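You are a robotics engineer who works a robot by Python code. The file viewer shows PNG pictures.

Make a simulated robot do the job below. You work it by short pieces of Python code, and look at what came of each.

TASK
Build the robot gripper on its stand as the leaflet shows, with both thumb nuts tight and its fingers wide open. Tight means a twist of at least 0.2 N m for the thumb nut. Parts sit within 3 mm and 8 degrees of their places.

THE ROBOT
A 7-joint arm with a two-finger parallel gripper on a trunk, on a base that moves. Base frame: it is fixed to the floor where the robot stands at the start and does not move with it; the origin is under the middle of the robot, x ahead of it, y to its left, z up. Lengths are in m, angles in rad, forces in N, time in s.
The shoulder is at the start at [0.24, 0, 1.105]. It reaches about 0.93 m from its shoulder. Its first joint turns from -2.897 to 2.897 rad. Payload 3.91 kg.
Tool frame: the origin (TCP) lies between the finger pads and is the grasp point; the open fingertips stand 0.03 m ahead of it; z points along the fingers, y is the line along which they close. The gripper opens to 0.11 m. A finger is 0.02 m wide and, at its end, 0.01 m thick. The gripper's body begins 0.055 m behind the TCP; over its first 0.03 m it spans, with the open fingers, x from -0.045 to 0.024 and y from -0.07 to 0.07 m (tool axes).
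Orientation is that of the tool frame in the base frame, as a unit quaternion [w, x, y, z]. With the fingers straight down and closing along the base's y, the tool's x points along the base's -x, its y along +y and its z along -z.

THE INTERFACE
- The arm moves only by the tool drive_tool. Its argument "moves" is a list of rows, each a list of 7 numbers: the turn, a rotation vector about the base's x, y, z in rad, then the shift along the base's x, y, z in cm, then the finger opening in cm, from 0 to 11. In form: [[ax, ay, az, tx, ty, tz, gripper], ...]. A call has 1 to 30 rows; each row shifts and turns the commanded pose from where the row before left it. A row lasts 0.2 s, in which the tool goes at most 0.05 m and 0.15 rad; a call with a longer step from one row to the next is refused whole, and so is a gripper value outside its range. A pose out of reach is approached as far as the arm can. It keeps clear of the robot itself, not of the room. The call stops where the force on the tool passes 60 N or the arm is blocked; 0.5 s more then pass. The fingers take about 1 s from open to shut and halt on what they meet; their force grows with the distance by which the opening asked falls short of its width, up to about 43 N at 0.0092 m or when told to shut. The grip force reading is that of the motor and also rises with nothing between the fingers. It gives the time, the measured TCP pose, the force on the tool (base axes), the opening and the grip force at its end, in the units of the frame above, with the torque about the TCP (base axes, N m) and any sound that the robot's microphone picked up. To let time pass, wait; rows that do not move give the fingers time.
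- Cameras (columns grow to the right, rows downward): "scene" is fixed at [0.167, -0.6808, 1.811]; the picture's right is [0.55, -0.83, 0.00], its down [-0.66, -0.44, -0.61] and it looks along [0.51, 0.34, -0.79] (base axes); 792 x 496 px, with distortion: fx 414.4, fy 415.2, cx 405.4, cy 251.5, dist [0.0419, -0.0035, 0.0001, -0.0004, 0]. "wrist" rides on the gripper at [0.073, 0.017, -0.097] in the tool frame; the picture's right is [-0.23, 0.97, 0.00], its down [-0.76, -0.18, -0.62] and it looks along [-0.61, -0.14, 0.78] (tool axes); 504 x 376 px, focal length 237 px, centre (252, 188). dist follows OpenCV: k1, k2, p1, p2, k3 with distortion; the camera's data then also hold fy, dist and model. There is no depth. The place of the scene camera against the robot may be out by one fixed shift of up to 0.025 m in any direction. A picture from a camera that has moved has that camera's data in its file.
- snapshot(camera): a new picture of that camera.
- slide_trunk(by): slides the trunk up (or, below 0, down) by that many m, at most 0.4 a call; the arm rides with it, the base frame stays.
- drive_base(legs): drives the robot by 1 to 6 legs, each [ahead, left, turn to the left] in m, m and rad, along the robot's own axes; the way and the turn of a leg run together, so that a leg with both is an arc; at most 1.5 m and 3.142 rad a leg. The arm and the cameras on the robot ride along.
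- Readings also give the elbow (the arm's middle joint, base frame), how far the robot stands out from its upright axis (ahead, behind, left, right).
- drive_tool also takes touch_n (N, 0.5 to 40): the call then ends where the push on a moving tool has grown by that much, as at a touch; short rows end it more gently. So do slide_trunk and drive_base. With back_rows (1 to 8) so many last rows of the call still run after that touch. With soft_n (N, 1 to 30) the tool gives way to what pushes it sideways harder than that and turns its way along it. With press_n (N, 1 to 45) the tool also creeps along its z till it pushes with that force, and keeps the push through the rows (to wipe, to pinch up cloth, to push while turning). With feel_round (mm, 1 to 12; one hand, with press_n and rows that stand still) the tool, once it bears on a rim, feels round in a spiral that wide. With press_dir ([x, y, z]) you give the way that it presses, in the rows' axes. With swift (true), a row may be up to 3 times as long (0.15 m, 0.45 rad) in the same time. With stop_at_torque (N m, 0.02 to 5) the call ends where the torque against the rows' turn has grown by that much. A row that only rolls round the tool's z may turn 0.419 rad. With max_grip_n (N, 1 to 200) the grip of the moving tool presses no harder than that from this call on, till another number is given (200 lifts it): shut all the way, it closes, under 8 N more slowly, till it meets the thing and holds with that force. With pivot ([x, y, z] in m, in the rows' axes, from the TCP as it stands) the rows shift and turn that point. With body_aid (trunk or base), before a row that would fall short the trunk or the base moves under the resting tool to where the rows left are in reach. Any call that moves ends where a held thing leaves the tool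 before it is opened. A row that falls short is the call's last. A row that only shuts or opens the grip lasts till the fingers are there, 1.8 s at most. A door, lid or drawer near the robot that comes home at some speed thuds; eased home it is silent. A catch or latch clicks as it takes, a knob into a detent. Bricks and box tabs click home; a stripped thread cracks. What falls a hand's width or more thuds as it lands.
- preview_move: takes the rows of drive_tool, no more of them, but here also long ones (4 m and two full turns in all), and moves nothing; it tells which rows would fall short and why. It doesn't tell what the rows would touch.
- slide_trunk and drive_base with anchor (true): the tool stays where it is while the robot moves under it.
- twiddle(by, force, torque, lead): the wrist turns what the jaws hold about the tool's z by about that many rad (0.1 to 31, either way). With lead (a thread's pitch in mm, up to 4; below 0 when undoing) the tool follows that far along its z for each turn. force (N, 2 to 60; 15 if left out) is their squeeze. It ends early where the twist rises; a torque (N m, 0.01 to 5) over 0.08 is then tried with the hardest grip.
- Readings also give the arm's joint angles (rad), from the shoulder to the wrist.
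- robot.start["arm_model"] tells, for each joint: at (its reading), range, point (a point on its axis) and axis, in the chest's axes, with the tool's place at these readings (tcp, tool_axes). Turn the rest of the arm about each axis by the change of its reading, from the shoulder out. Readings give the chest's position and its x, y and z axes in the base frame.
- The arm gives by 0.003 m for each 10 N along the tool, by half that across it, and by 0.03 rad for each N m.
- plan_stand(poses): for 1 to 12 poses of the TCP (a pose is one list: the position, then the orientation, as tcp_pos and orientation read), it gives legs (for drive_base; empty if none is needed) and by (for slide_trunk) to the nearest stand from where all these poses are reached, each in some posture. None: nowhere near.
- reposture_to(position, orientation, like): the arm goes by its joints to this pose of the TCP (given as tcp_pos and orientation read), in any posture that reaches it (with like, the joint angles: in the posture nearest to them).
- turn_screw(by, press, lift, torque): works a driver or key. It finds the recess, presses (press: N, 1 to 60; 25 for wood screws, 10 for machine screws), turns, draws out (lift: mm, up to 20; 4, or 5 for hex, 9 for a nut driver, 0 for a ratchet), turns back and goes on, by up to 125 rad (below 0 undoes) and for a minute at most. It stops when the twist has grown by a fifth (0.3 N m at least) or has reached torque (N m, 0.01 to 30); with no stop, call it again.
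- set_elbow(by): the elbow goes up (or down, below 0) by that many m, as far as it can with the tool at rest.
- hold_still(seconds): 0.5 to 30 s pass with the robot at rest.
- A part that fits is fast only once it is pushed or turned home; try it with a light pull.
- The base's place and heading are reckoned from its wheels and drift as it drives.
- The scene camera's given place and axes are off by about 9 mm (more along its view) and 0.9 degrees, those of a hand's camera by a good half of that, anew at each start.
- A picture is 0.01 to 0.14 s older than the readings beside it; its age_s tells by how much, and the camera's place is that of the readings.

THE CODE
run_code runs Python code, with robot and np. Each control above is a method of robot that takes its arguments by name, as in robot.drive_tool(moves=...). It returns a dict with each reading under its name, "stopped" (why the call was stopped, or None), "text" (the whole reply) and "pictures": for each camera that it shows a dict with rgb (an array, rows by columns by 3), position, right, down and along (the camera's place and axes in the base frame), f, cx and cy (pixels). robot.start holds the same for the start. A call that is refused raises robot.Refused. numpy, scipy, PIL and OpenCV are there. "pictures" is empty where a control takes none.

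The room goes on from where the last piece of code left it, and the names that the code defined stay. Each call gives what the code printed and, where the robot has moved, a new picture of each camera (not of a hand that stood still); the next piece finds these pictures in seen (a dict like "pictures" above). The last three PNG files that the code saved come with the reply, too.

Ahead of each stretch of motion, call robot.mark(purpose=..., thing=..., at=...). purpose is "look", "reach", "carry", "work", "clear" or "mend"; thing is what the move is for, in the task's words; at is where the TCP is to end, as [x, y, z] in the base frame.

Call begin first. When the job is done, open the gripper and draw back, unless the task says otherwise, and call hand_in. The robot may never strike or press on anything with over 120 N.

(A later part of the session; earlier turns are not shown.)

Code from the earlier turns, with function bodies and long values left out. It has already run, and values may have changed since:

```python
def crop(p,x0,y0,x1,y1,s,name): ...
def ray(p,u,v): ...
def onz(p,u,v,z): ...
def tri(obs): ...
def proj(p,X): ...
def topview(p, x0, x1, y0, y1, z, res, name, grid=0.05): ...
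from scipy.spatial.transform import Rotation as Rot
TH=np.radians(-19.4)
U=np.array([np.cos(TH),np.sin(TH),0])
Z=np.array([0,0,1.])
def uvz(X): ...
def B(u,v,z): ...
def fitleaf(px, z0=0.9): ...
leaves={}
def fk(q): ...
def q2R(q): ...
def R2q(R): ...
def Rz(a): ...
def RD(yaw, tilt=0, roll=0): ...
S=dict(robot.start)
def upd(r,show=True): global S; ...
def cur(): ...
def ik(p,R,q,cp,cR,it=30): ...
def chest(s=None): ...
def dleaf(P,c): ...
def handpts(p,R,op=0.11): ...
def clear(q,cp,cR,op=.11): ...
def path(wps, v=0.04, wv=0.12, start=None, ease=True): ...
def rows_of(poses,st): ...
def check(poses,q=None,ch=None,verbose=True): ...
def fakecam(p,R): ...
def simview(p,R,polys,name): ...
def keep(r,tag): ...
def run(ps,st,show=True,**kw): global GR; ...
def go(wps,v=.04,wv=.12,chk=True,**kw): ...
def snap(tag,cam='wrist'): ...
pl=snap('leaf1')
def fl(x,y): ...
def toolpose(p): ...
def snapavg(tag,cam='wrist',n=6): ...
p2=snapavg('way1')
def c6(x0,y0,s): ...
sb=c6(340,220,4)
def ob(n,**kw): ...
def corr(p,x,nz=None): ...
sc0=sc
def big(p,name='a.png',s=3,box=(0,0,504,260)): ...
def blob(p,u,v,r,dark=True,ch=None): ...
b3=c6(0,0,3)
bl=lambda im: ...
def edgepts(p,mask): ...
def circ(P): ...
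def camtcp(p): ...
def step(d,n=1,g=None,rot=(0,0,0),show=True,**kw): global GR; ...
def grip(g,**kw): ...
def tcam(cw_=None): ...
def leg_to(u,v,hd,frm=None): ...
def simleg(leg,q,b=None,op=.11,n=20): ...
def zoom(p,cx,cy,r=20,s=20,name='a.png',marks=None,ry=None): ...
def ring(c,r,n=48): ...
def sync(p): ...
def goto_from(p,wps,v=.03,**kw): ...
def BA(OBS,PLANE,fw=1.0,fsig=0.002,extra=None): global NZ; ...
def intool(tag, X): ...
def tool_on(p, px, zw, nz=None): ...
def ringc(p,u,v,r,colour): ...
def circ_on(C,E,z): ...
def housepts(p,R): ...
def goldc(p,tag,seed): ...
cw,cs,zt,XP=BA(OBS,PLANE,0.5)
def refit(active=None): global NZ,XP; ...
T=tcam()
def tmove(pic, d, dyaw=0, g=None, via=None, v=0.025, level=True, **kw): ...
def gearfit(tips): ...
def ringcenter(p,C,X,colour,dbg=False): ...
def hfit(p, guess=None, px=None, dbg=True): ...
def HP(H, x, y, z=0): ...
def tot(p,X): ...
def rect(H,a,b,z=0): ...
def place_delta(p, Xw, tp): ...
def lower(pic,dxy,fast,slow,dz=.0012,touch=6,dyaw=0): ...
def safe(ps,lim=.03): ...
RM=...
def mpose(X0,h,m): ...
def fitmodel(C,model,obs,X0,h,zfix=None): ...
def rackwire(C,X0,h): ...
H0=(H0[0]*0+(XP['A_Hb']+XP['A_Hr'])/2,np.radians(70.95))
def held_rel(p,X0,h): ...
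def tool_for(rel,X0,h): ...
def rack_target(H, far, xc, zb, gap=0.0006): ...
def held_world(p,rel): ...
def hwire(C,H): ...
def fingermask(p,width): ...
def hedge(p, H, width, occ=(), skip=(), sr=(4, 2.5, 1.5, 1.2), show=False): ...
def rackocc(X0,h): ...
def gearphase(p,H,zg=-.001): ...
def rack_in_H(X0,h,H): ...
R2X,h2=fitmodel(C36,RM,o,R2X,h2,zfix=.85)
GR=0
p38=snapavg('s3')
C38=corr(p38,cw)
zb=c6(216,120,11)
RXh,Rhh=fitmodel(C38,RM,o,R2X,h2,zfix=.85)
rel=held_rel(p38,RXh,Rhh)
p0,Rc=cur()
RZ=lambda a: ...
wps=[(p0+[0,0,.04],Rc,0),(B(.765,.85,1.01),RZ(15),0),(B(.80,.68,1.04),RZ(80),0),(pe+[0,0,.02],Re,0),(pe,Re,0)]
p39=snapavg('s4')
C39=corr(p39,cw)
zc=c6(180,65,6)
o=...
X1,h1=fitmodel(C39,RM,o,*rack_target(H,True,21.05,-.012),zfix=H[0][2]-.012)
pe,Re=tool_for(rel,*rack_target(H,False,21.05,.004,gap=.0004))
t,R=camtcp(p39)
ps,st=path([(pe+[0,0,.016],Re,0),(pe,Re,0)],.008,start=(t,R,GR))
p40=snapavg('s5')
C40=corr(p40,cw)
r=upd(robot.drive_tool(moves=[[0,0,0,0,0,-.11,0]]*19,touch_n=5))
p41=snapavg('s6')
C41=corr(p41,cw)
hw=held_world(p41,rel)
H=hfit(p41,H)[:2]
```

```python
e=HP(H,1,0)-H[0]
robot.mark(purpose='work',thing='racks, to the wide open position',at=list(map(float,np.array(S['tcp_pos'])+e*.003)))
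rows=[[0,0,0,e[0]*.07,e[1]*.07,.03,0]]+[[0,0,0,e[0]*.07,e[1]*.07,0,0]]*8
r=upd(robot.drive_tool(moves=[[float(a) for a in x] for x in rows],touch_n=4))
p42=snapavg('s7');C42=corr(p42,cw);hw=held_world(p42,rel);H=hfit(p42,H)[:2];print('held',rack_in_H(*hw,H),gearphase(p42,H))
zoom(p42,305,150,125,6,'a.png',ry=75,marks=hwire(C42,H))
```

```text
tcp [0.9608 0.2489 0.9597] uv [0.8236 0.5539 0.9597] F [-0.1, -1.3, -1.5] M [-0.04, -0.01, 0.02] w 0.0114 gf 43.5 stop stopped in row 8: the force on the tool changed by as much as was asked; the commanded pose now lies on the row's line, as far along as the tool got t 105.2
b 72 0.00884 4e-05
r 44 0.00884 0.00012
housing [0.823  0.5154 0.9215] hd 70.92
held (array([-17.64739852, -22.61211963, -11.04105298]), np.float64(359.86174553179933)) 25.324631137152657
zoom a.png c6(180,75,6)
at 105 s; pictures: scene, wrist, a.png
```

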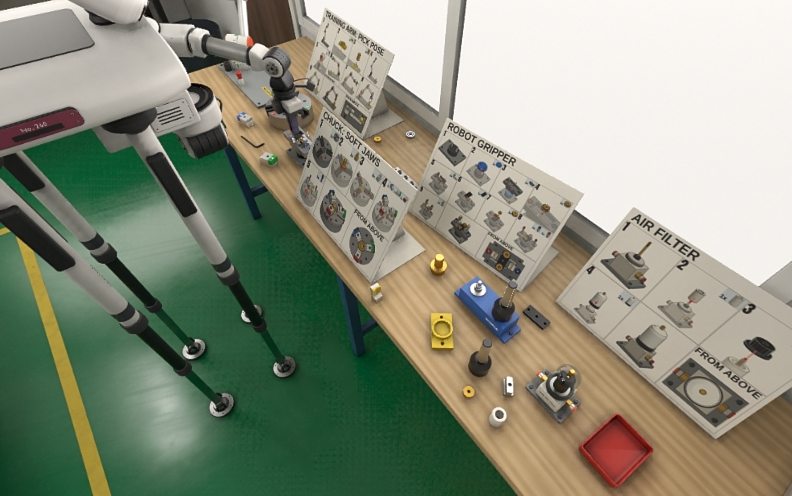

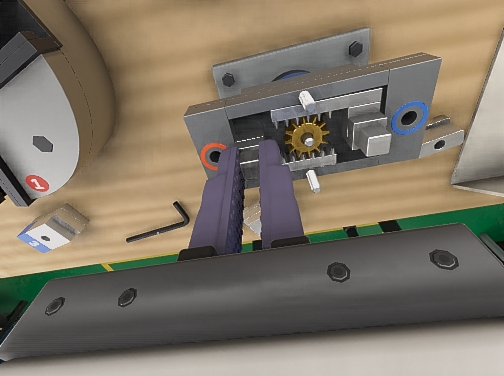

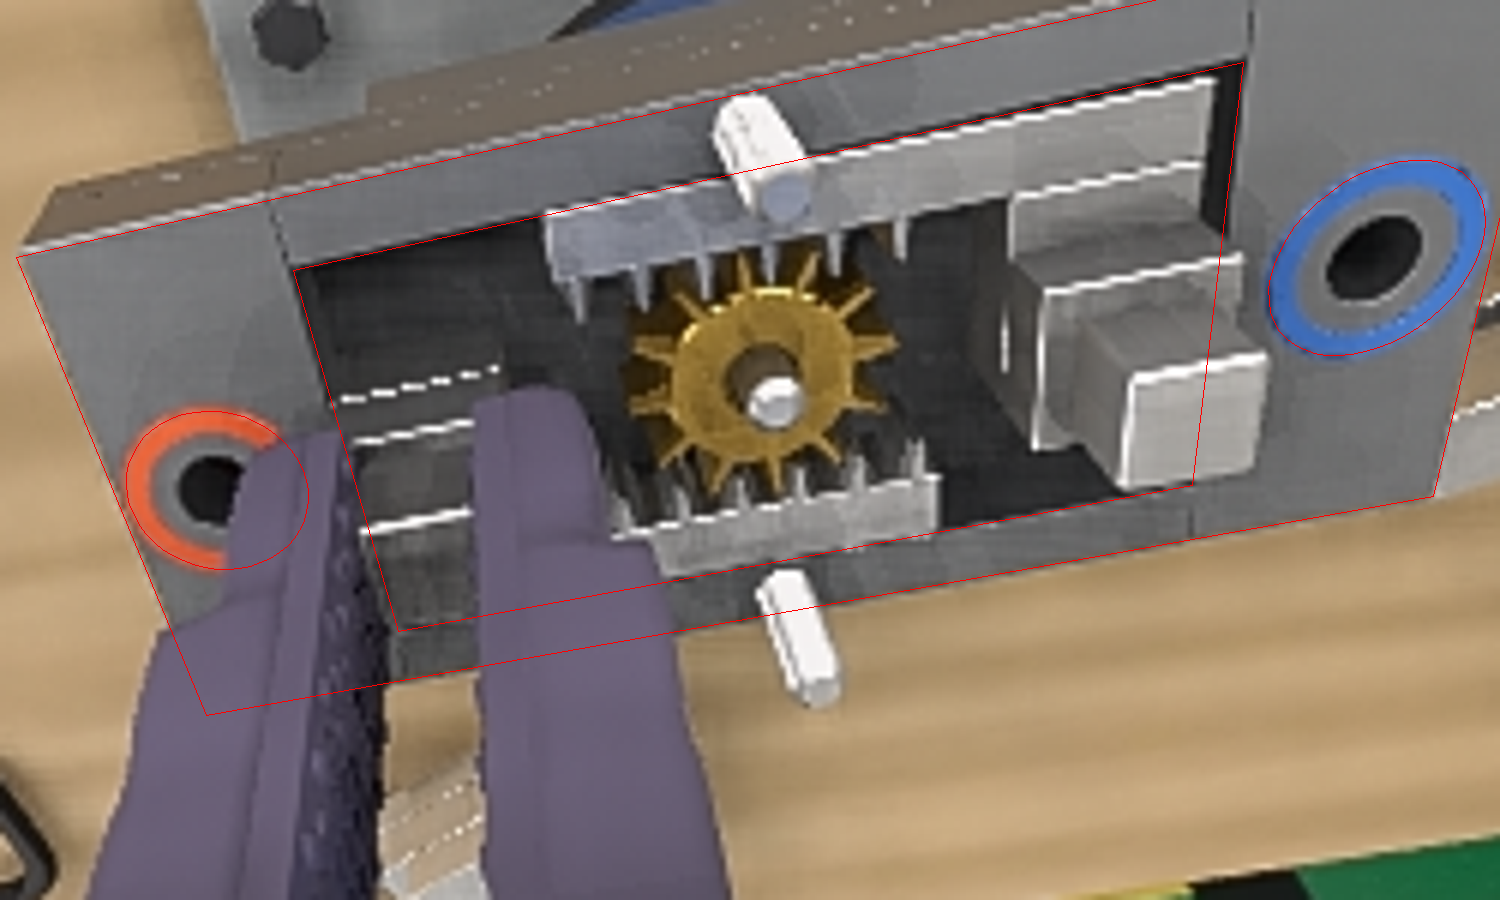

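```python
scC=corr(sc0,cs);Cl=corr(pl,cw,NZ['leaf1']);C2=corr(p2,cw,NZ['way1'])
X,e=tri([(scC,*sb(692,260)),(Cl,*fl(1398,997)) if False else (Cl,504-1398/3-.5,376-997/3-.5)]) if False else tri([(scC,*c6(340,220,4)(692,260)),(Cl,*fl(1398,997))]);print('holder top',uvz(X).round(3),e);TH1=X
sb=c6(340,220,4)
for n,px,z in[('holder2 base',sb(558,590),.86),('holder2 top',sb(589,492),.96),('nut2',sb(514,686),.858),('white',sb(632,775),.89),('tnut',sb(677,660),.865),('bar',sb(787,385),.855),('barc1',sb(759,341),.855),('barc2',sb(842,408),.855),('barc3',sb(812,436),.855),('barc4',sb(731,368),.855),('airBR',(716,436),.85),('airBL',sb(865,325),.85)]: print(n,uvz(onz(scC,*px,z)).round(4))
bl_=onz(scC,*sb(865,325),.85);br_=onz(scC,716,436,.85);rr=(br_-bl_)/np.linalg.norm(br_-bl_);ff=np.cross(Z,rr);up=.298*(ff*.505+Z*.863)
leaves['air']=np.array([bl_,bl_+.42*rr,bl_+.42*rr+up,bl_+up]);print(np.array([uvz(x) for x in leaves['air']]).round(3),proj(scC,leaves['air'][3]))
# finger profile on its near face
def onx(C,u,v,x):
    o,d=ray(C,u,v);return o+d*(x-o[0])/d[0]
zf=c6(330,110,14)
print([onx(T,*zf(*q),.01).round(4)[1:] for q in[(240,198),(430,145),(530,175),(690,340),(790,465),(975,465)]])
print([onx(T,*q,.01).round(4)[1:] for q in[(399,144),(420,165),(470,210)]])
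```

```text
holder top [ 0.892 -0.348  1.024] [0.002026385453047997, 0.0020263854530477242]
holder2 base [ 0.7691 -0.4072  0.86  ]
holder2 top [ 0.781  -0.3976  0.96  ]
nut2 [ 0.7107 -0.4322  0.858 ]
white [ 0.7175 -0.5099  0.89  ]
tnut [ 0.7922 -0.4788  0.865 ]
bar [ 0.9831 -0.3967  0.855 ]
barc1 [ 0.9933 -0.3639  0.855 ]
barc2 [ 0.9983 -0.4287  0.855 ]
barc3 [ 0.968  -0.4303  0.855 ]
barc4 [ 0.9638 -0.3666  0.855 ]
airBR [ 1.069  -0.8164  0.85  ]
airBL [ 1.0614 -0.3967  0.85  ]
[[ 1.061 -0.397  0.85 ]
 [ 1.069 -0.817  0.85 ]
 [ 1.22  -0.814  1.107]
 [ 1.212 -0.394  1.107]] [[632.36548624 207.40627452]]
[array([0.0564, 0.0306]), array([0.064 , 0.0318]), array([0.0662, 0.0277]), array([0.0664, 0.0134]), array([0.0659, 0.0044]), array([0.0707, 0.0024])]
[array([0.0702, 0.0014]), array([ 0.0701, -0.0157]), array([ 0.0711, -0.0411])]
at 105 s; pictures: none, as the robot has not moved
```

```python
POSTS={'holder1':(B(.892,-.348,.85),[(.94,.026),(1.026,.013)]),'holder2':(B(.778,-.402,.85),[(.905,.026),(.975,.013)]),'gold':(B(.932,.441,.85),[(.902,.02)]),'chuckbody':(B(.895,.737,.85),[(.925,.088)]),'goldpin':(B(.882,-.129,.85),[(.908,.022)])}
def dpost(P,c,lv):
    rr=np.linalg.norm(P[:,:2]-c[:2],axis=1)
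    return min(np.hypot(np.clip(rr-r_,0,None),np.clip(P[:,2]-zt_,0,None)).min() for zt_,r_ in lv)
def dall(P,r_): return min([(dleaf(P,c).min()-r_,k) for k,c in leaves.items()]+[(dpost(P,*v)-r_,k) for k,v in POSTS.items()])
def handpts(p,R,op=0.11):
    h=op/2
    L=[(x,y*(h+d),z) for x in(-.01,.01) for y in(-1,1) for d,z in((.011,.03),(.016,.002),(.016,-.03))]+[(x,y,z) for x in(-.045,-.01,.024) for y in np.linspace(-.075,.075,7) for z in(-.055,-.085,-.11)]+[(x,y,z) for x in(.055,.095) for y in(-.003,.037) for z in (-.08,-.12)]
    return p+np.array(L)@R.T
def clear(q,cp,cR,op=.11):
    t,Rt,pts,axs=fk(q);pts=pts@cR.T+cp;axs=axs@cR.T;t=cR@t+cp;Rt=cR@Rt
    def seg(a,b): return a+(b-a)*np.linspace(0,1,16)[:,None]
    a3=axs[2]*np.sign(axs[2]@(pts[3]-pts[1]));a5=axs[4]*np.sign(axs[4]@(pts[3]-pts[5]))
    out={}
    for nm,P,r_ in(('upper',seg(pts[1],pts[1]+a3*.33),.052),('elbow',pts[3][None],.075),('fore',seg(pts[5],pts[5]+a5*.33),.048),('wrist',seg(pts[5],t-Rt[:,2]*.11),.055),('hand',handpts(t,Rt,op),0)):
        out[nm]=dall(P,r_)
    return out,pts[3]
Ssave=dict(S);S['chest position']=list(np.array(S['chest position'])+[0,0,.06])
b0=np.array(S['robot x, y, heading']);q=np.array(S['joint angles'])
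l1=leg_to(.18,.41,TH,b0);b1,_,_=simleg(l1,q,b0,.024);l2=leg_to(.14,-.17,TH,b1);b2,ch,(pe,Re)=simleg(l2,q,b1,.024)
barc=B(.982,-.397,.85);Rb=RD(163)
wps=[(B(.73,-.20,1.07),Rb,.05),(B(.88,-.33,1.11),Rb,.085),(B(.975,-.392,1.04),Rb,.085),(barc+Z*.10,Rb,.085),(barc+Z*.031,Rb,.08)]
ps,_=path(wps,start=(pe,Re,.024));q2=check(ps,q,ch)
S=Ssave
```

```text
leg [-0.115 -0.051  0.004] {'upper': (0.268, 'chuck'), 'elbow': (0.347, 'chuckbody'), 'fore': (0.174, 'chuck'), 'wrist': (0.133, 'chuck'), 'hand': (0.099, 'chuck')} end base [0.18 0.41 0.  ] tcp [0.706 0.504 1.021]
leg [-0.04 -0.58  0.  ] {'upper': (0.35, 'chuck'), 'elbow': (0.373, 'chuck'), 'fore': (0.148, 'chuck'), 'wrist': (0.091, 'chuck'), 'hand': (0.047, 'chuck')} end base [ 0.14 -0.17  0.  ] tcp [ 0.666 -0.076  1.021]
18 rows; clear {'upper': (0.126, 'chuck'), 'elbow': (0.084, 'chuck'), 'fore': (0.037, 'holder1'), 'wrist': (0.034, 'holder1'), 'hand': (0.017, 'holder1')} ikerr 0.0000 lim 0.11 q [-0.17  1.62  1.87  1.11  1.39  1.32 -0.95] elbow uv [ 0.74 -0.14  1.17]
at 105 s; pictures: none, as the robot has not moved
```

```python
robot.mark(purpose='clear',thing='second rack',at=[.961,.249,1.02])
r=grip(.024)
r=upd(robot.slide_trunk(by=.058))
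p43=snapavg('s8');H=hfit(p43,H)[:2];zoom(p43,300,105,110,6,'a.png',ry=70)
assert S['tcp_pos'][2]>1.01 and not r['stopped']
robot.mark(purpose='reach',thing='black bar',at=list(map(float,barc+Z*.031)))
b0=np.array(S['robot x, y, heading']);l1=leg_to(.18,.41,TH,b0);b1,_,_=simleg(l1,np.array(S['joint angles']),b0,.024);l2=leg_to(.14,-.17,TH,b1)
r=upd(robot.drive_base(legs=[l1,l2]));print(r['text'])
p44=snapavg('B0');big(p44,'b.png')
```

```text
tcp [0.9594 0.2485 0.9608] uv [0.8224 0.5531 0.9608] F [0.6, -0.5, 0.1] M [0.01, -0.02, 0.02] w 0.0242 gf 0.0 stop None t 106.0
tcp [0.9608 0.2478 1.0175] uv [0.8239 0.5529 1.0175] F [0.1, -0.2, 0.5] M [0.01, 0.0, 0.01] w 0.0242 gf 0.1 stop None t 107.3
b 72 0.00868 4e-05
r 72 0.00873 0.0001
housing [0.8232 0.5165 0.9192] hd 70.90
zoom a.png c6(190,35,6)
leg [-0.115 -0.051  0.004] {'upper': (0.266, 'chuck'), 'elbow': (0.345, 'chuckbody'), 'fore': (0.171, 'chuck'), 'wrist': (0.132, 'chuck'), 'hand': (0.098, 'chuck')} end base [0.18 0.41 0.  ] tcp [0.705 0.504 1.017]
tcp [ 0.6101 -0.2869  1.0184] uv [ 0.6708 -0.068   1.0184] F [-0.4, 0.0, 0.3] M [0.02, -0.04, 0.02] w 0.0242 gf 0.0 stop None t 113.3
clock: 113.3
tcp_pos: [0.6101, -0.2869, 1.0184]
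orientation: [0.005, 0.987, -0.159, 0.003]
wrist_force: [-0.4, 0.0, 0.3]
moment: [0.02, -0.04, 0.02]
grip_width: 0.0242
grip_force: 0.0
joint angles: [-1.593, 1.843, 1.433, 2.459, 1.293, 1.435, -0.887]
elbow: [0.4506, 0.0387, 1.2602]
trunk travel left (down, up): [-0.672, 0.01]
robot x, y, heading: [0.0824, -0.2004, -0.337]
stands out: [0.626, 0.34, 0.422, 0.34]
chest position: [0.2149, -0.2466, 1.1579]
chest axes: [[0.9429, -0.3332, 0.0002], [0.3332, 0.9429, -0.0003], [-0.0001, 0.0003, 1.0]]
at 113 s; pictures: scene, wrist, a.png, b.png
```

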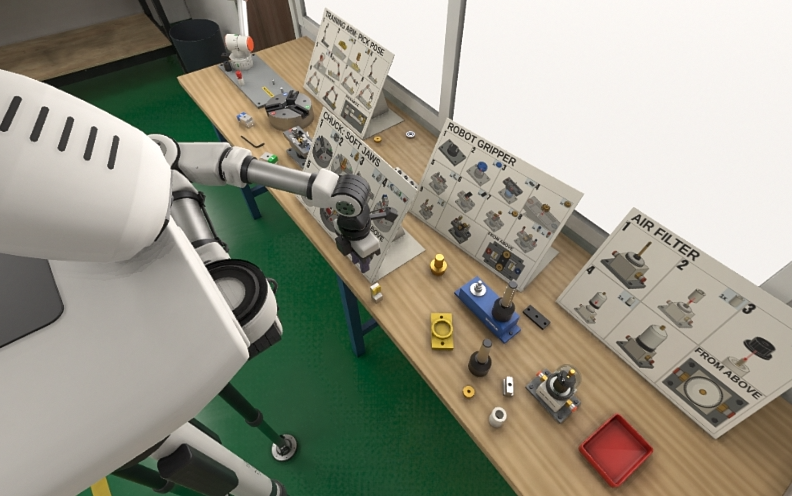

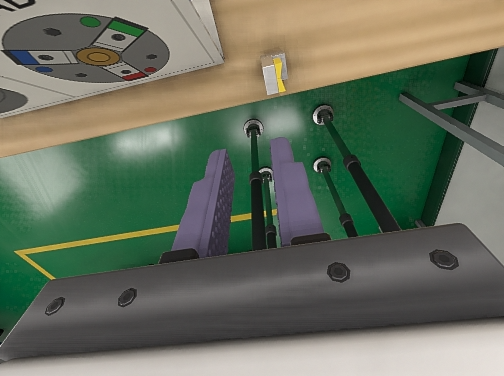

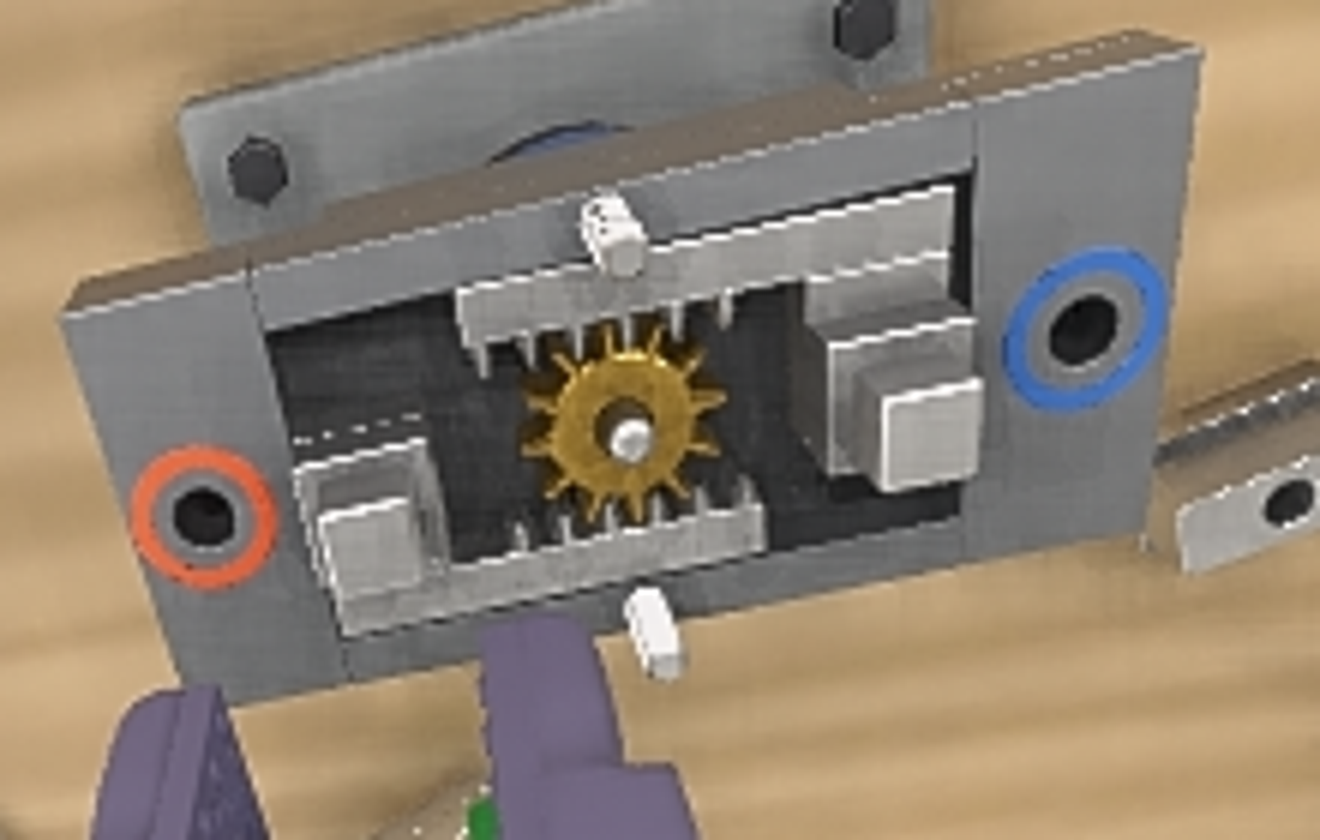

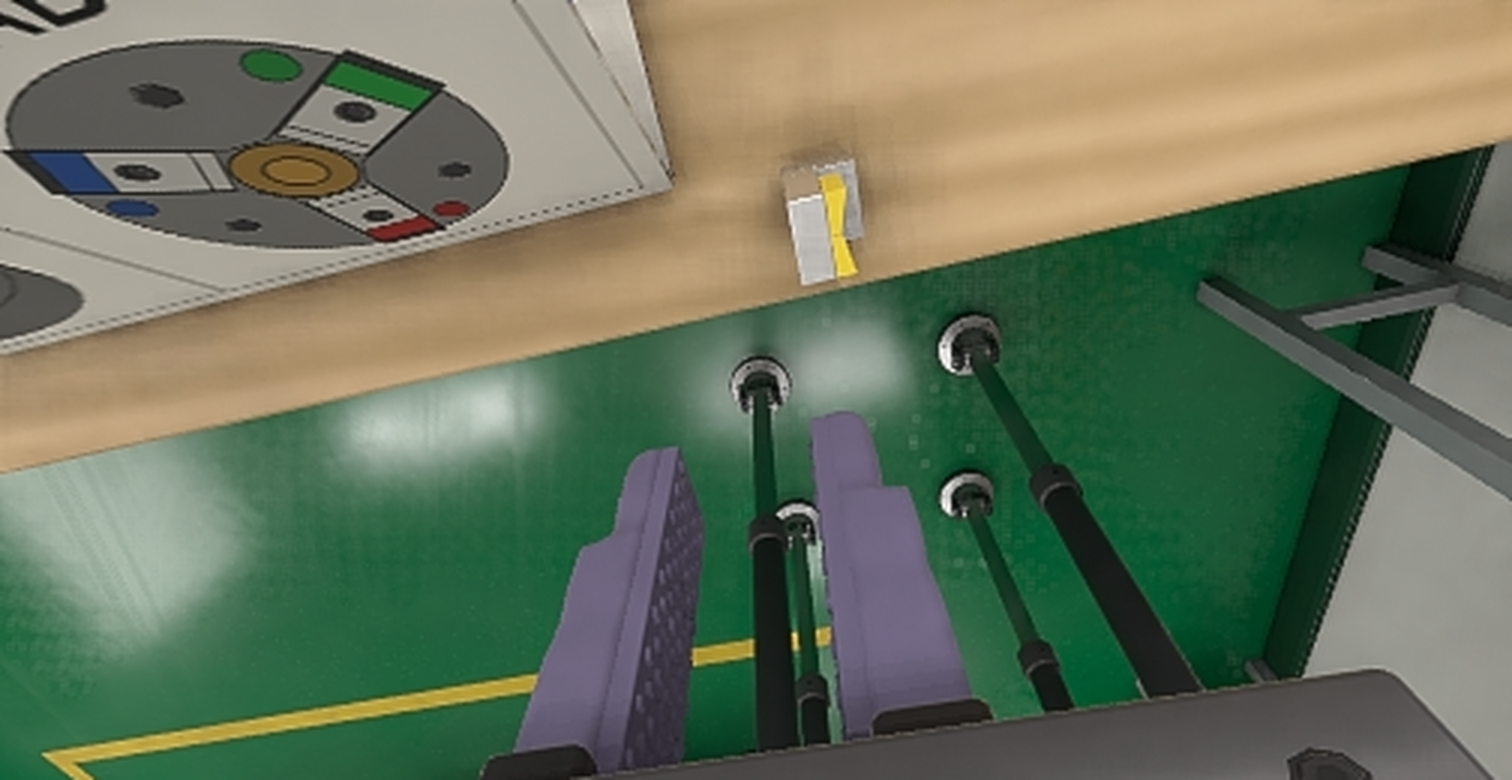

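```python
C44=corr(p44,cw)
print('corner now',uvz(onz(C44,*b3(672,188),.852)).round(4),'was',uvz(XP['chuckBR']).round(4))
for n,px in[('bk1',(787,203)),('bk2',(801,285)),('y1',(843,174)),('y2',(857,274))]: print(n,uvz(onz(C44,*b3(*px),.9054)).round(4))
print(uvz(XP['f1y']))
dB=onz(C44,*b3(672,188),.852)-XP['chuckBR'];dB[2]=0
barc=B(.984,-.396,.85)+dB;Rb=RD(163)
wps=[(B(.73,-.20,1.07),Rb,.05),(B(.88,-.33,1.11),Rb,.085),(barc+B(-.008,.004,.20),Rb,.085),(barc+Z*.13,Rb,.085)]
ps,st=path(wps,.045);ps.append(ps[-1]);check(ps);safe(ps,.02)
r=run(ps,st);print(r['joint angles'],uvz(r['elbow']))
p45=snapavg('b1');big(p45)
```

```text
corner now [ 0.7031 -0.048   0.852 ] was [ 0.7042 -0.0565  0.853 ]
bk1 [ 0.7012 -0.0843  0.9054]
bk2 [ 0.6796 -0.0844  0.9054]
y1 [ 0.7049 -0.0998  0.9054]
y2 [ 0.6793 -0.1003  0.9054]
[ 0.67725462 -0.10541341  0.90373847]
15 rows; clear {'upper': (0.146, 'chuck'), 'elbow': (0.102, 'chuck'), 'fore': (0.108, 'chuck'), 'wrist': (0.052, 'holder1'), 'hand': (0.033, 'holder1')} ikerr 0.0000 lim 0.12 q [-0.21  1.77  1.8   1.16  1.3   1.45 -0.96] elbow uv [ 0.74 -0.12  1.22]
tcp [ 0.7972 -0.6936  0.9786] uv [ 0.9823 -0.3894  0.9786] F [-0.3, 0.1, 0.1] M [-0.02, 0.05, 0.0] w 0.0851 gf 0.0 stop None t 116.6
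[-0.213, 1.717, 1.719, 1.159, 1.377, 1.494, -0.972] [ 0.74096118 -0.12190281  1.207     ]
at 117 s; pictures: scene, wrist, a.png
```

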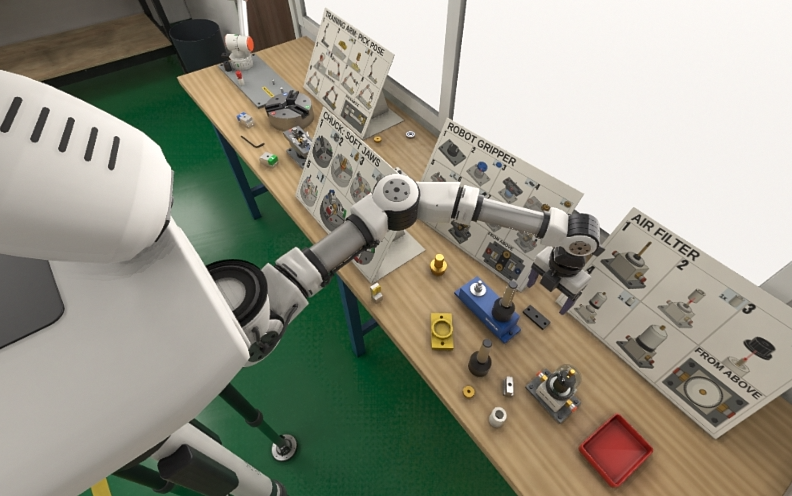

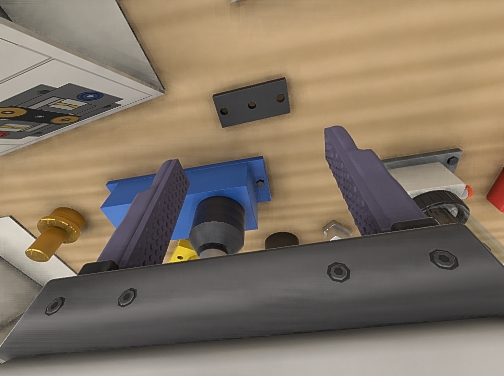

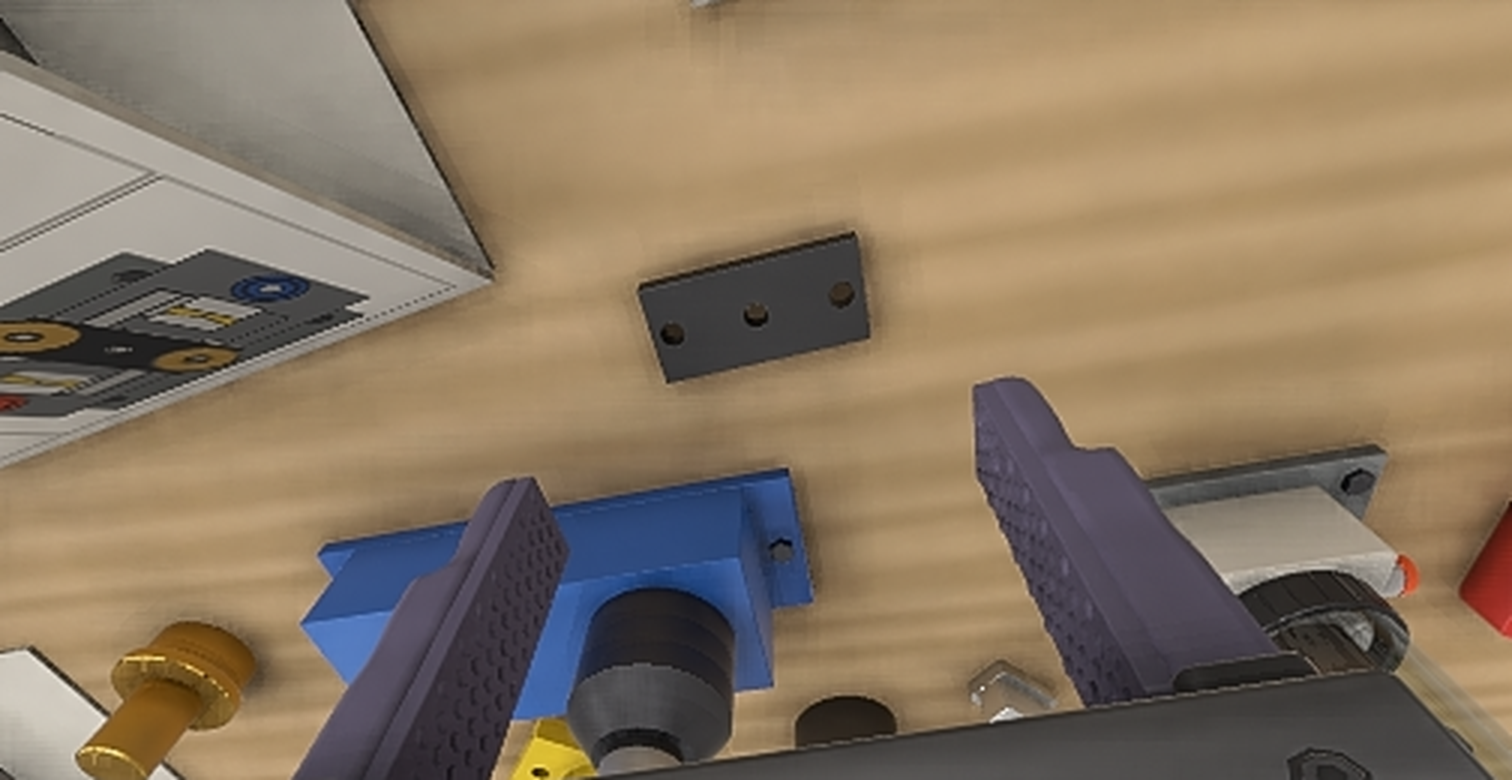

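```python
C45=corr(p45,cw)
hs=[onz(C45,*b3(*x),.855) for x in[(672,334),(756,315),(841,294)]];print([uvz(h).round(4) for h in hs],np.linalg.norm(hs[0]-hs[2]))
cn=[onz(C45,*b3(*x),.855) for x in[(638,291),(857,237),(871,338),(666,383)]];print([uvz(h).round(4) for h in cn])
bc=np.mean(cn,0);bh=np.degrees(np.arctan2(*(cn[0]+cn[3]-cn[1]-cn[2])[1::-1]));print(uvz(bc),bh)
print('leaflet corner',uvz(onz(C45,*b3(494,279),.852)).round(4),uvz(XP['gBR']).round(4))
hc_=B(.892,-.348,0)+dB
zoom(p45,220,190,100,6,'a.png',ry=70,marks=[proj(C45,ring(hc_+Z*z,r_)) for z,r_ in[(.89,.024),(.925,.024),(.94,.012)]])
```

```text
[array([ 0.9813, -0.3621,  0.855 ]), array([ 0.9824, -0.389 ,  0.855 ]), array([ 0.9839, -0.4154,  0.855 ])] 0.05329520785613554
[array([ 0.9958, -0.3554,  0.855 ]), array([ 0.9991, -0.4216,  0.855 ]), array([ 0.9688, -0.4231,  0.855 ]), array([ 0.9659, -0.3561,  0.855 ])]
[ 0.98240154 -0.38904844  0.855     ] 73.2390434504799
leaflet corner [ 1.0063 -0.3129  0.852 ] [ 1.0074 -0.3212  0.8532]
zoom a.png c6(120,120,6)
at 117 s; pictures: a.png
```

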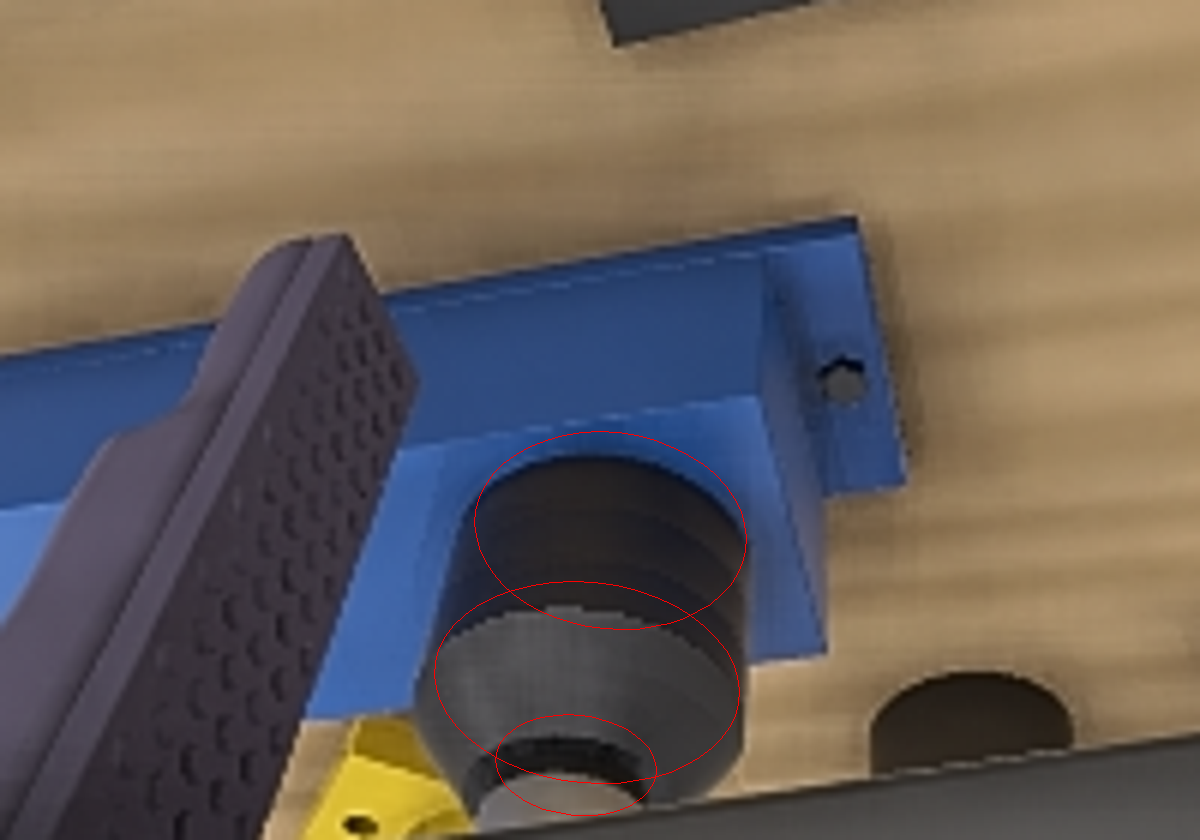

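```python
for k in('holder1','holder2','goldpin'): POSTS[k]=(POSTS[k][0]+dB,POSTS[k][1])
Rb=RD(bh+90);pg=np.array([bc[0],bc[1],.888])+U*.001
t,R=camtcp(p45);ps,st=path([(pg+[0,0,.04],Rb,.082),(pg,Rb,.08)],.025,start=(t,R,GR));ps.append(ps[-1]);check(ps);r=run(ps,st)
p46=snapavg('b2');C46=corr(p46,cw);zoom(p46,252,150,85,8,'a.png',ry=55,marks=[proj(C46,np.array(cn+cn[:1]))])
```

```text
6 rows; clear {'upper': (0.112, 'chuck'), 'elbow': (0.068, 'chuck'), 'fore': (0.042, 'holder1'), 'wrist': (0.037, 'holder1'), 'hand': (0.019, 'holder1')} ikerr 0.0000 lim 0.46 q [-0.2   1.6   1.8   1.14  1.45  1.38 -0.98] elbow uv [ 0.74 -0.13  1.16]
tcp [ 0.7986 -0.6926  0.8878] uv [ 0.9833 -0.388   0.8878] F [0.8, 0.1, -0.1] M [0.0, 0.0, 0.0] w 0.0801 gf 0.0 stop None t 117.8
zoom a.png c6(167,95,8)
at 118 s; pictures: scene, wrist, a.png
```

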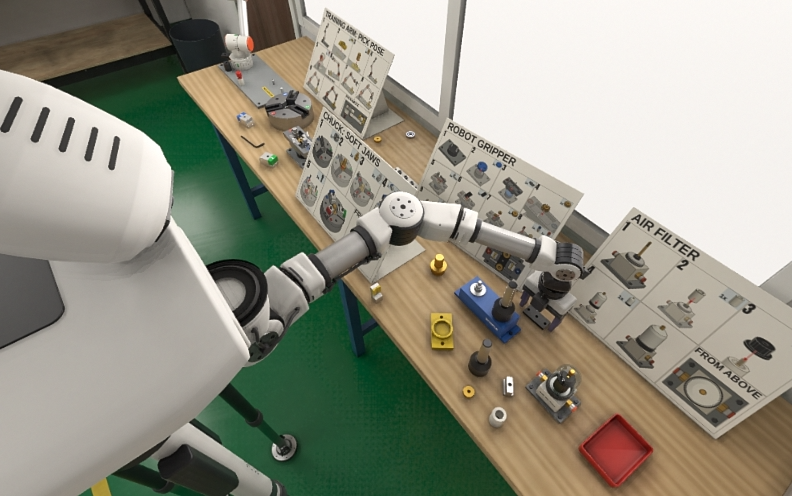

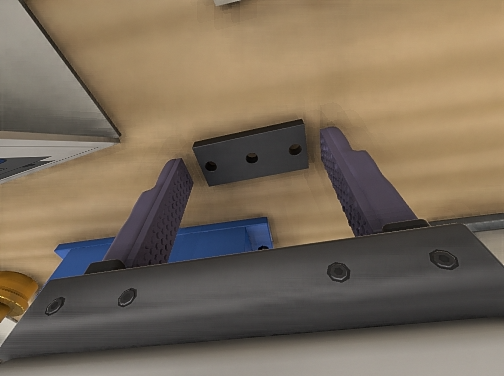

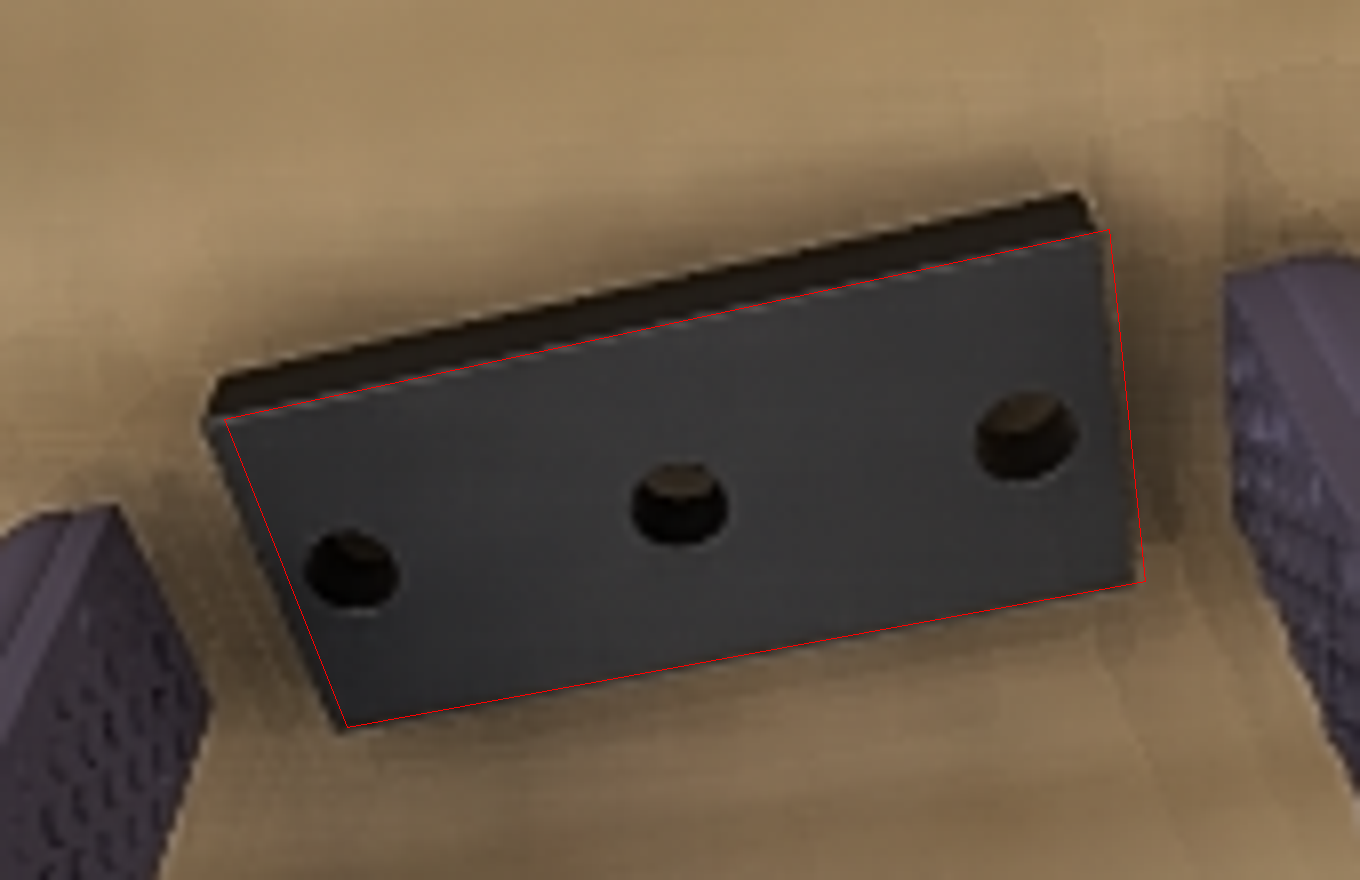

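```python
zd=c6(167,95,8)
def height(C,pb,pt,z0):
    Xb=onz(C,*pb,z0);o,d=ray(C,*pt);s=((Xb-o)[:2]@d[:2])/(d[:2]@d[:2]);return (o+s*d)[2]-z0
print(height(C46,zd(217,378),zd(201,425),.85),height(C46,zd(1080,187),zd(1099,232),.85))
for z in(.856,.858):
    hs=[onz(C46,*zd(*x),z) for x in[(352,569),(680,504),(1026,436)]];print(tot(p46,hs[1]).round(4),np.linalg.norm(hs[0]-hs[2]))
c=tot(p46,onz(C46,*zd(680,504),.857));_,Rn=camtcp(p46);d=Rn@np.array([c[0],c[1]-.0003,0])
dz=camtcp(p46)[0][2]-.8818
r=upd(robot.drive_tool(moves=[[0,0,0,d[0]*50,d[1]*50,-dz*50,7.8]]*2+[[0,0,0,0,0,0,5.0]]));GR=.05
p47=snapavg('b3');zoom(p47,252,155,85,8,'a.png',ry=55);print(camtcp(p47)[0])
```

```text
0.007212487974564863 0.007988692368844696
[-0.0005  0.0003  0.0324] 0.05327569699590875
[0.0007 0.0005 0.0304] 0.05242961711274275
tcp [ 0.7997 -0.6932  0.8816] uv [ 0.9845 -0.3882  0.8816] F [0.6, -0.5, -0.5] M [0.02, -0.02, 0.02] w 0.0652 gf 43.1 stop None t 119.0
zoom a.png c6(167,100,8)
[ 0.79816824 -0.69376476  0.8816476 ]
at 119 s; pictures: scene, wrist, a.png
```

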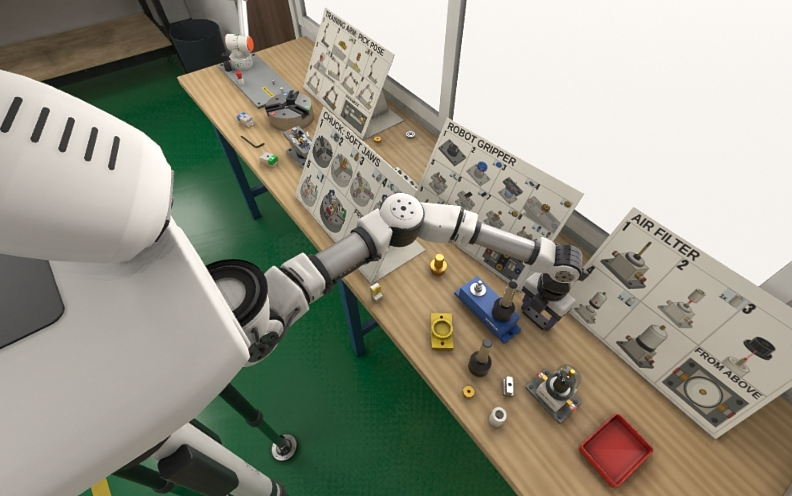

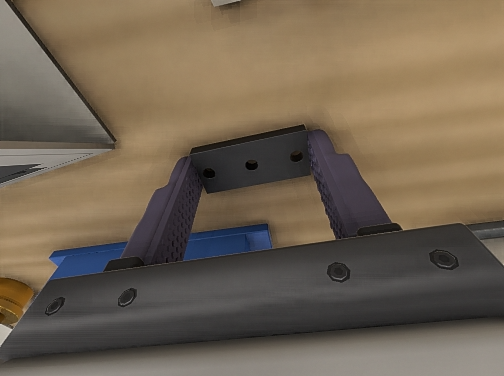

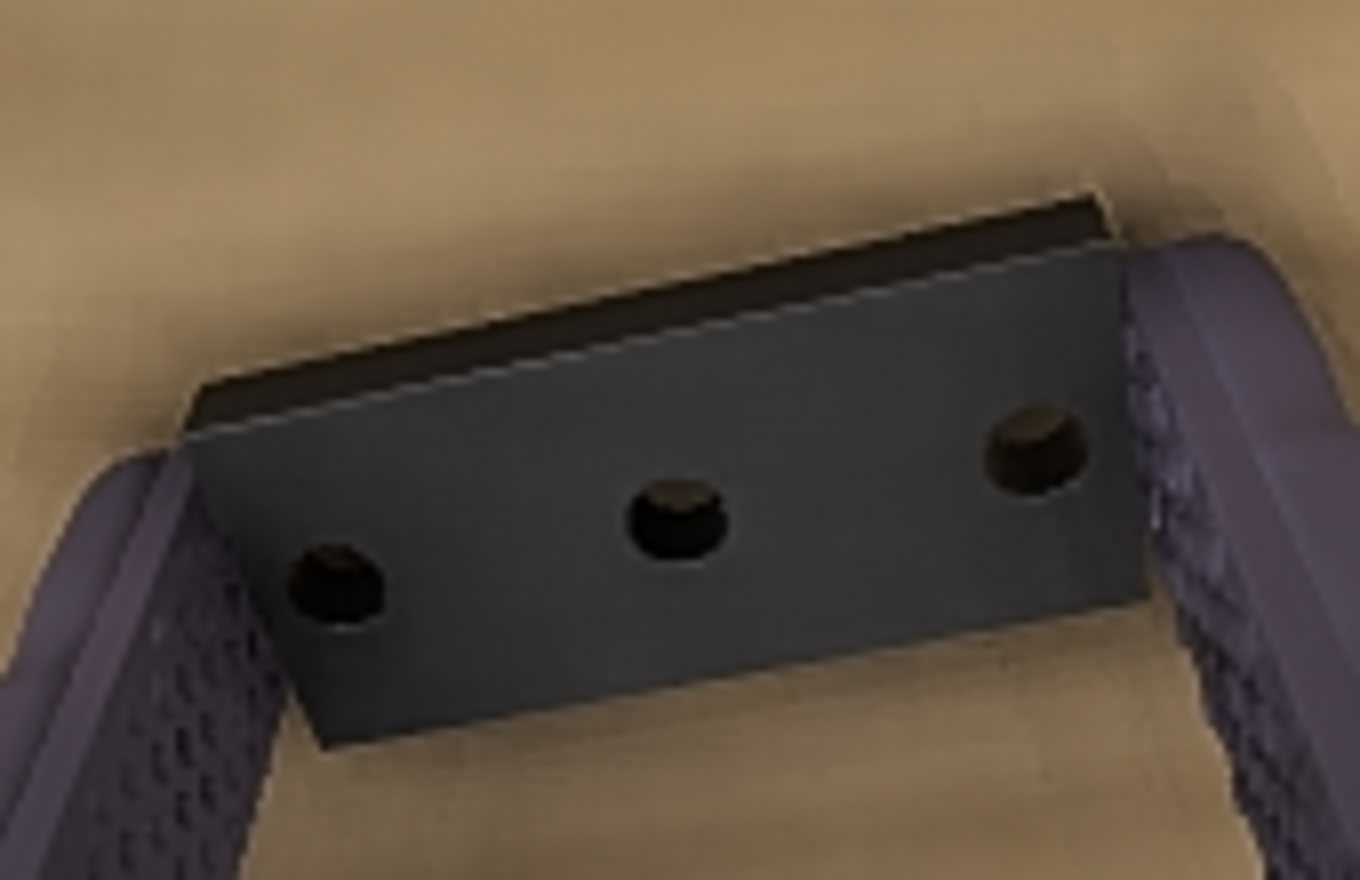

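```python
ze=c6(167,100,8);hp=[ze(337,584),ze(678,519),ze(1036,449)]
for z in(.0225,.0235,.0245):
    hs=[onz(T,*x,z) for x in hp];print(z,hs[1].round(4),np.linalg.norm(hs[0]-hs[2]).round(4),np.linalg.norm(onz(T,*ze(183,440),z)-onz(T,*ze(1117,240),z)).round(4),np.degrees(np.arctan2(*(hs[2]-hs[0])[1::-1])))
leaves0={k:v.copy() for k,v in leaves.items()}
for k in leaves: leaves[k]=leaves0[k]+dB*(1 if k!='arm' else .5)
p0,Rc=cur();yb=251
wps=[(p0+[0,0,.05],Rc,.05),(B(.985,-.39,1.04),Rc,.05),(B(.88,-.32,1.11),RD(175),.05),(B(.73,-.16,1.10),RD(205),.05),(B(.70,.16,1.07),RD(yb),.05)]
ps,st=path(wps,.045,.14);q=check(ps)
leg=leg_to(.12,.15,TH);b1,ch,(pe,Re)=simleg(leg,q,op=.066)
ps2,_=path([(B(.79,.49,1.04),RD(yb),.05),(B(.823,.512,1.0),RD(yb),.05),(B(.823,.522,.951),RD(yb),.05)],start=(pe,Re,.05));q2=check(ps2,q,ch)
ps3,_=path([(B(.81,.52,1.03),RD(yb),.08),(B(.68,.38,1.06),RD(200),.05),(B(.62,0,1.06),RD(100),.04),(B(.68,-.38,1.03),RD(10),.04),(B(.711,-.424,.97),RD(5),.04),(B(.711,-.424,.881),RD(5),.04)],start=(B(.823,.522,.951),RD(yb),.05));q3=check(ps3,q2,ch)
```

```text
0.0225 [0.0009 0.0005 0.0225] 0.052 0.0653 89.95478939973347
0.0235 [0.0003 0.0003 0.0235] 0.0524 0.0659 89.95478939973347
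0.0245 [-0.0003  0.0002  0.0245] 0.0528 0.0664 89.95478939973347
21 rows; clear {'upper': (0.117, 'chuck'), 'elbow': (0.074, 'chuck'), 'fore': (0.055, 'holder1'), 'wrist': (0.037, 'holder1'), 'hand': (0.027, 'holder1')} ikerr 0.0000 lim 0.15 q [-1.81  1.88  1.47  1.94  1.25  1.56 -1.72] elbow uv [0.34 0.18 1.27]
leg [-0.024  0.312 -0.002] {'upper': (0.388, 'chuck'), 'elbow': (0.453, 'chuck'), 'fore': (0.18, 'chuck'), 'wrist': (0.116, 'chuck'), 'hand': (0.062, 'chuck')} end base [0.12 0.15 0.  ] tcp [0.674 0.473 1.07 ]
7 rows; clear {'upper': (0.369, 'chuck'), 'elbow': (0.322, 'chuck'), 'fore': (0.111, 'chuck'), 'wrist': (0.082, 'chuck'), 'hand': (0.067, 'chuck')} ikerr 0.0000 lim 0.29 q [-1.37  1.69  1.72  1.41  1.43  1.44 -1.6 ] elbow uv [0.46 0.49 1.2 ]
43 rows; clear {'upper': (0.153, 'chuck'), 'elbow': (0.121, 'chuck'), 'fore': (0.078, 'holder2'), 'wrist': (0.007, 'holder2'), 'hand': (0.015, 'holder2')} ikerr 0.0000 lim 0.03 q [0.57 1.51 1.7  0.91 1.54 1.44 1.24] elbow uv [ 0.64 -0.07  1.13]
at 119 s; pictures: none, as the robot has not moved
```

```python
safe(ps,.02)
robot.mark(purpose='carry',thing='black bar',at=list(map(float,B(.823,.522,.951))))
r=run(ps,st);assert not r['stopped'] and r['grip_width']>.06
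r=upd(robot.drive_base(legs=[leg_to(.12,.13,TH)]));print(r['robot x, y, heading'],uvz(r['elbow']))
p48=snapavg('C0');big(p48)
```

```text
tcp [ 0.7124 -0.0808  1.0692] uv [0.6988 0.1604 1.0692] F [-0.1, -0.1, 1.3] M [-0.01, -0.04, -0.04] w 0.0652 gf 43.2 stop None t 123.7
tcp [0.7877 0.2008 1.0695] uv [0.6763 0.451  1.0695] F [0.5, 0.5, -1.7] M [0.0, 0.01, 0.01] w 0.0652 gf 43.0 stop None t 126.8
[0.1574, 0.0803, -0.344] [0.31459735 0.47496422 1.2474    ]
at 127 s; pictures: scene, wrist, a.png
```

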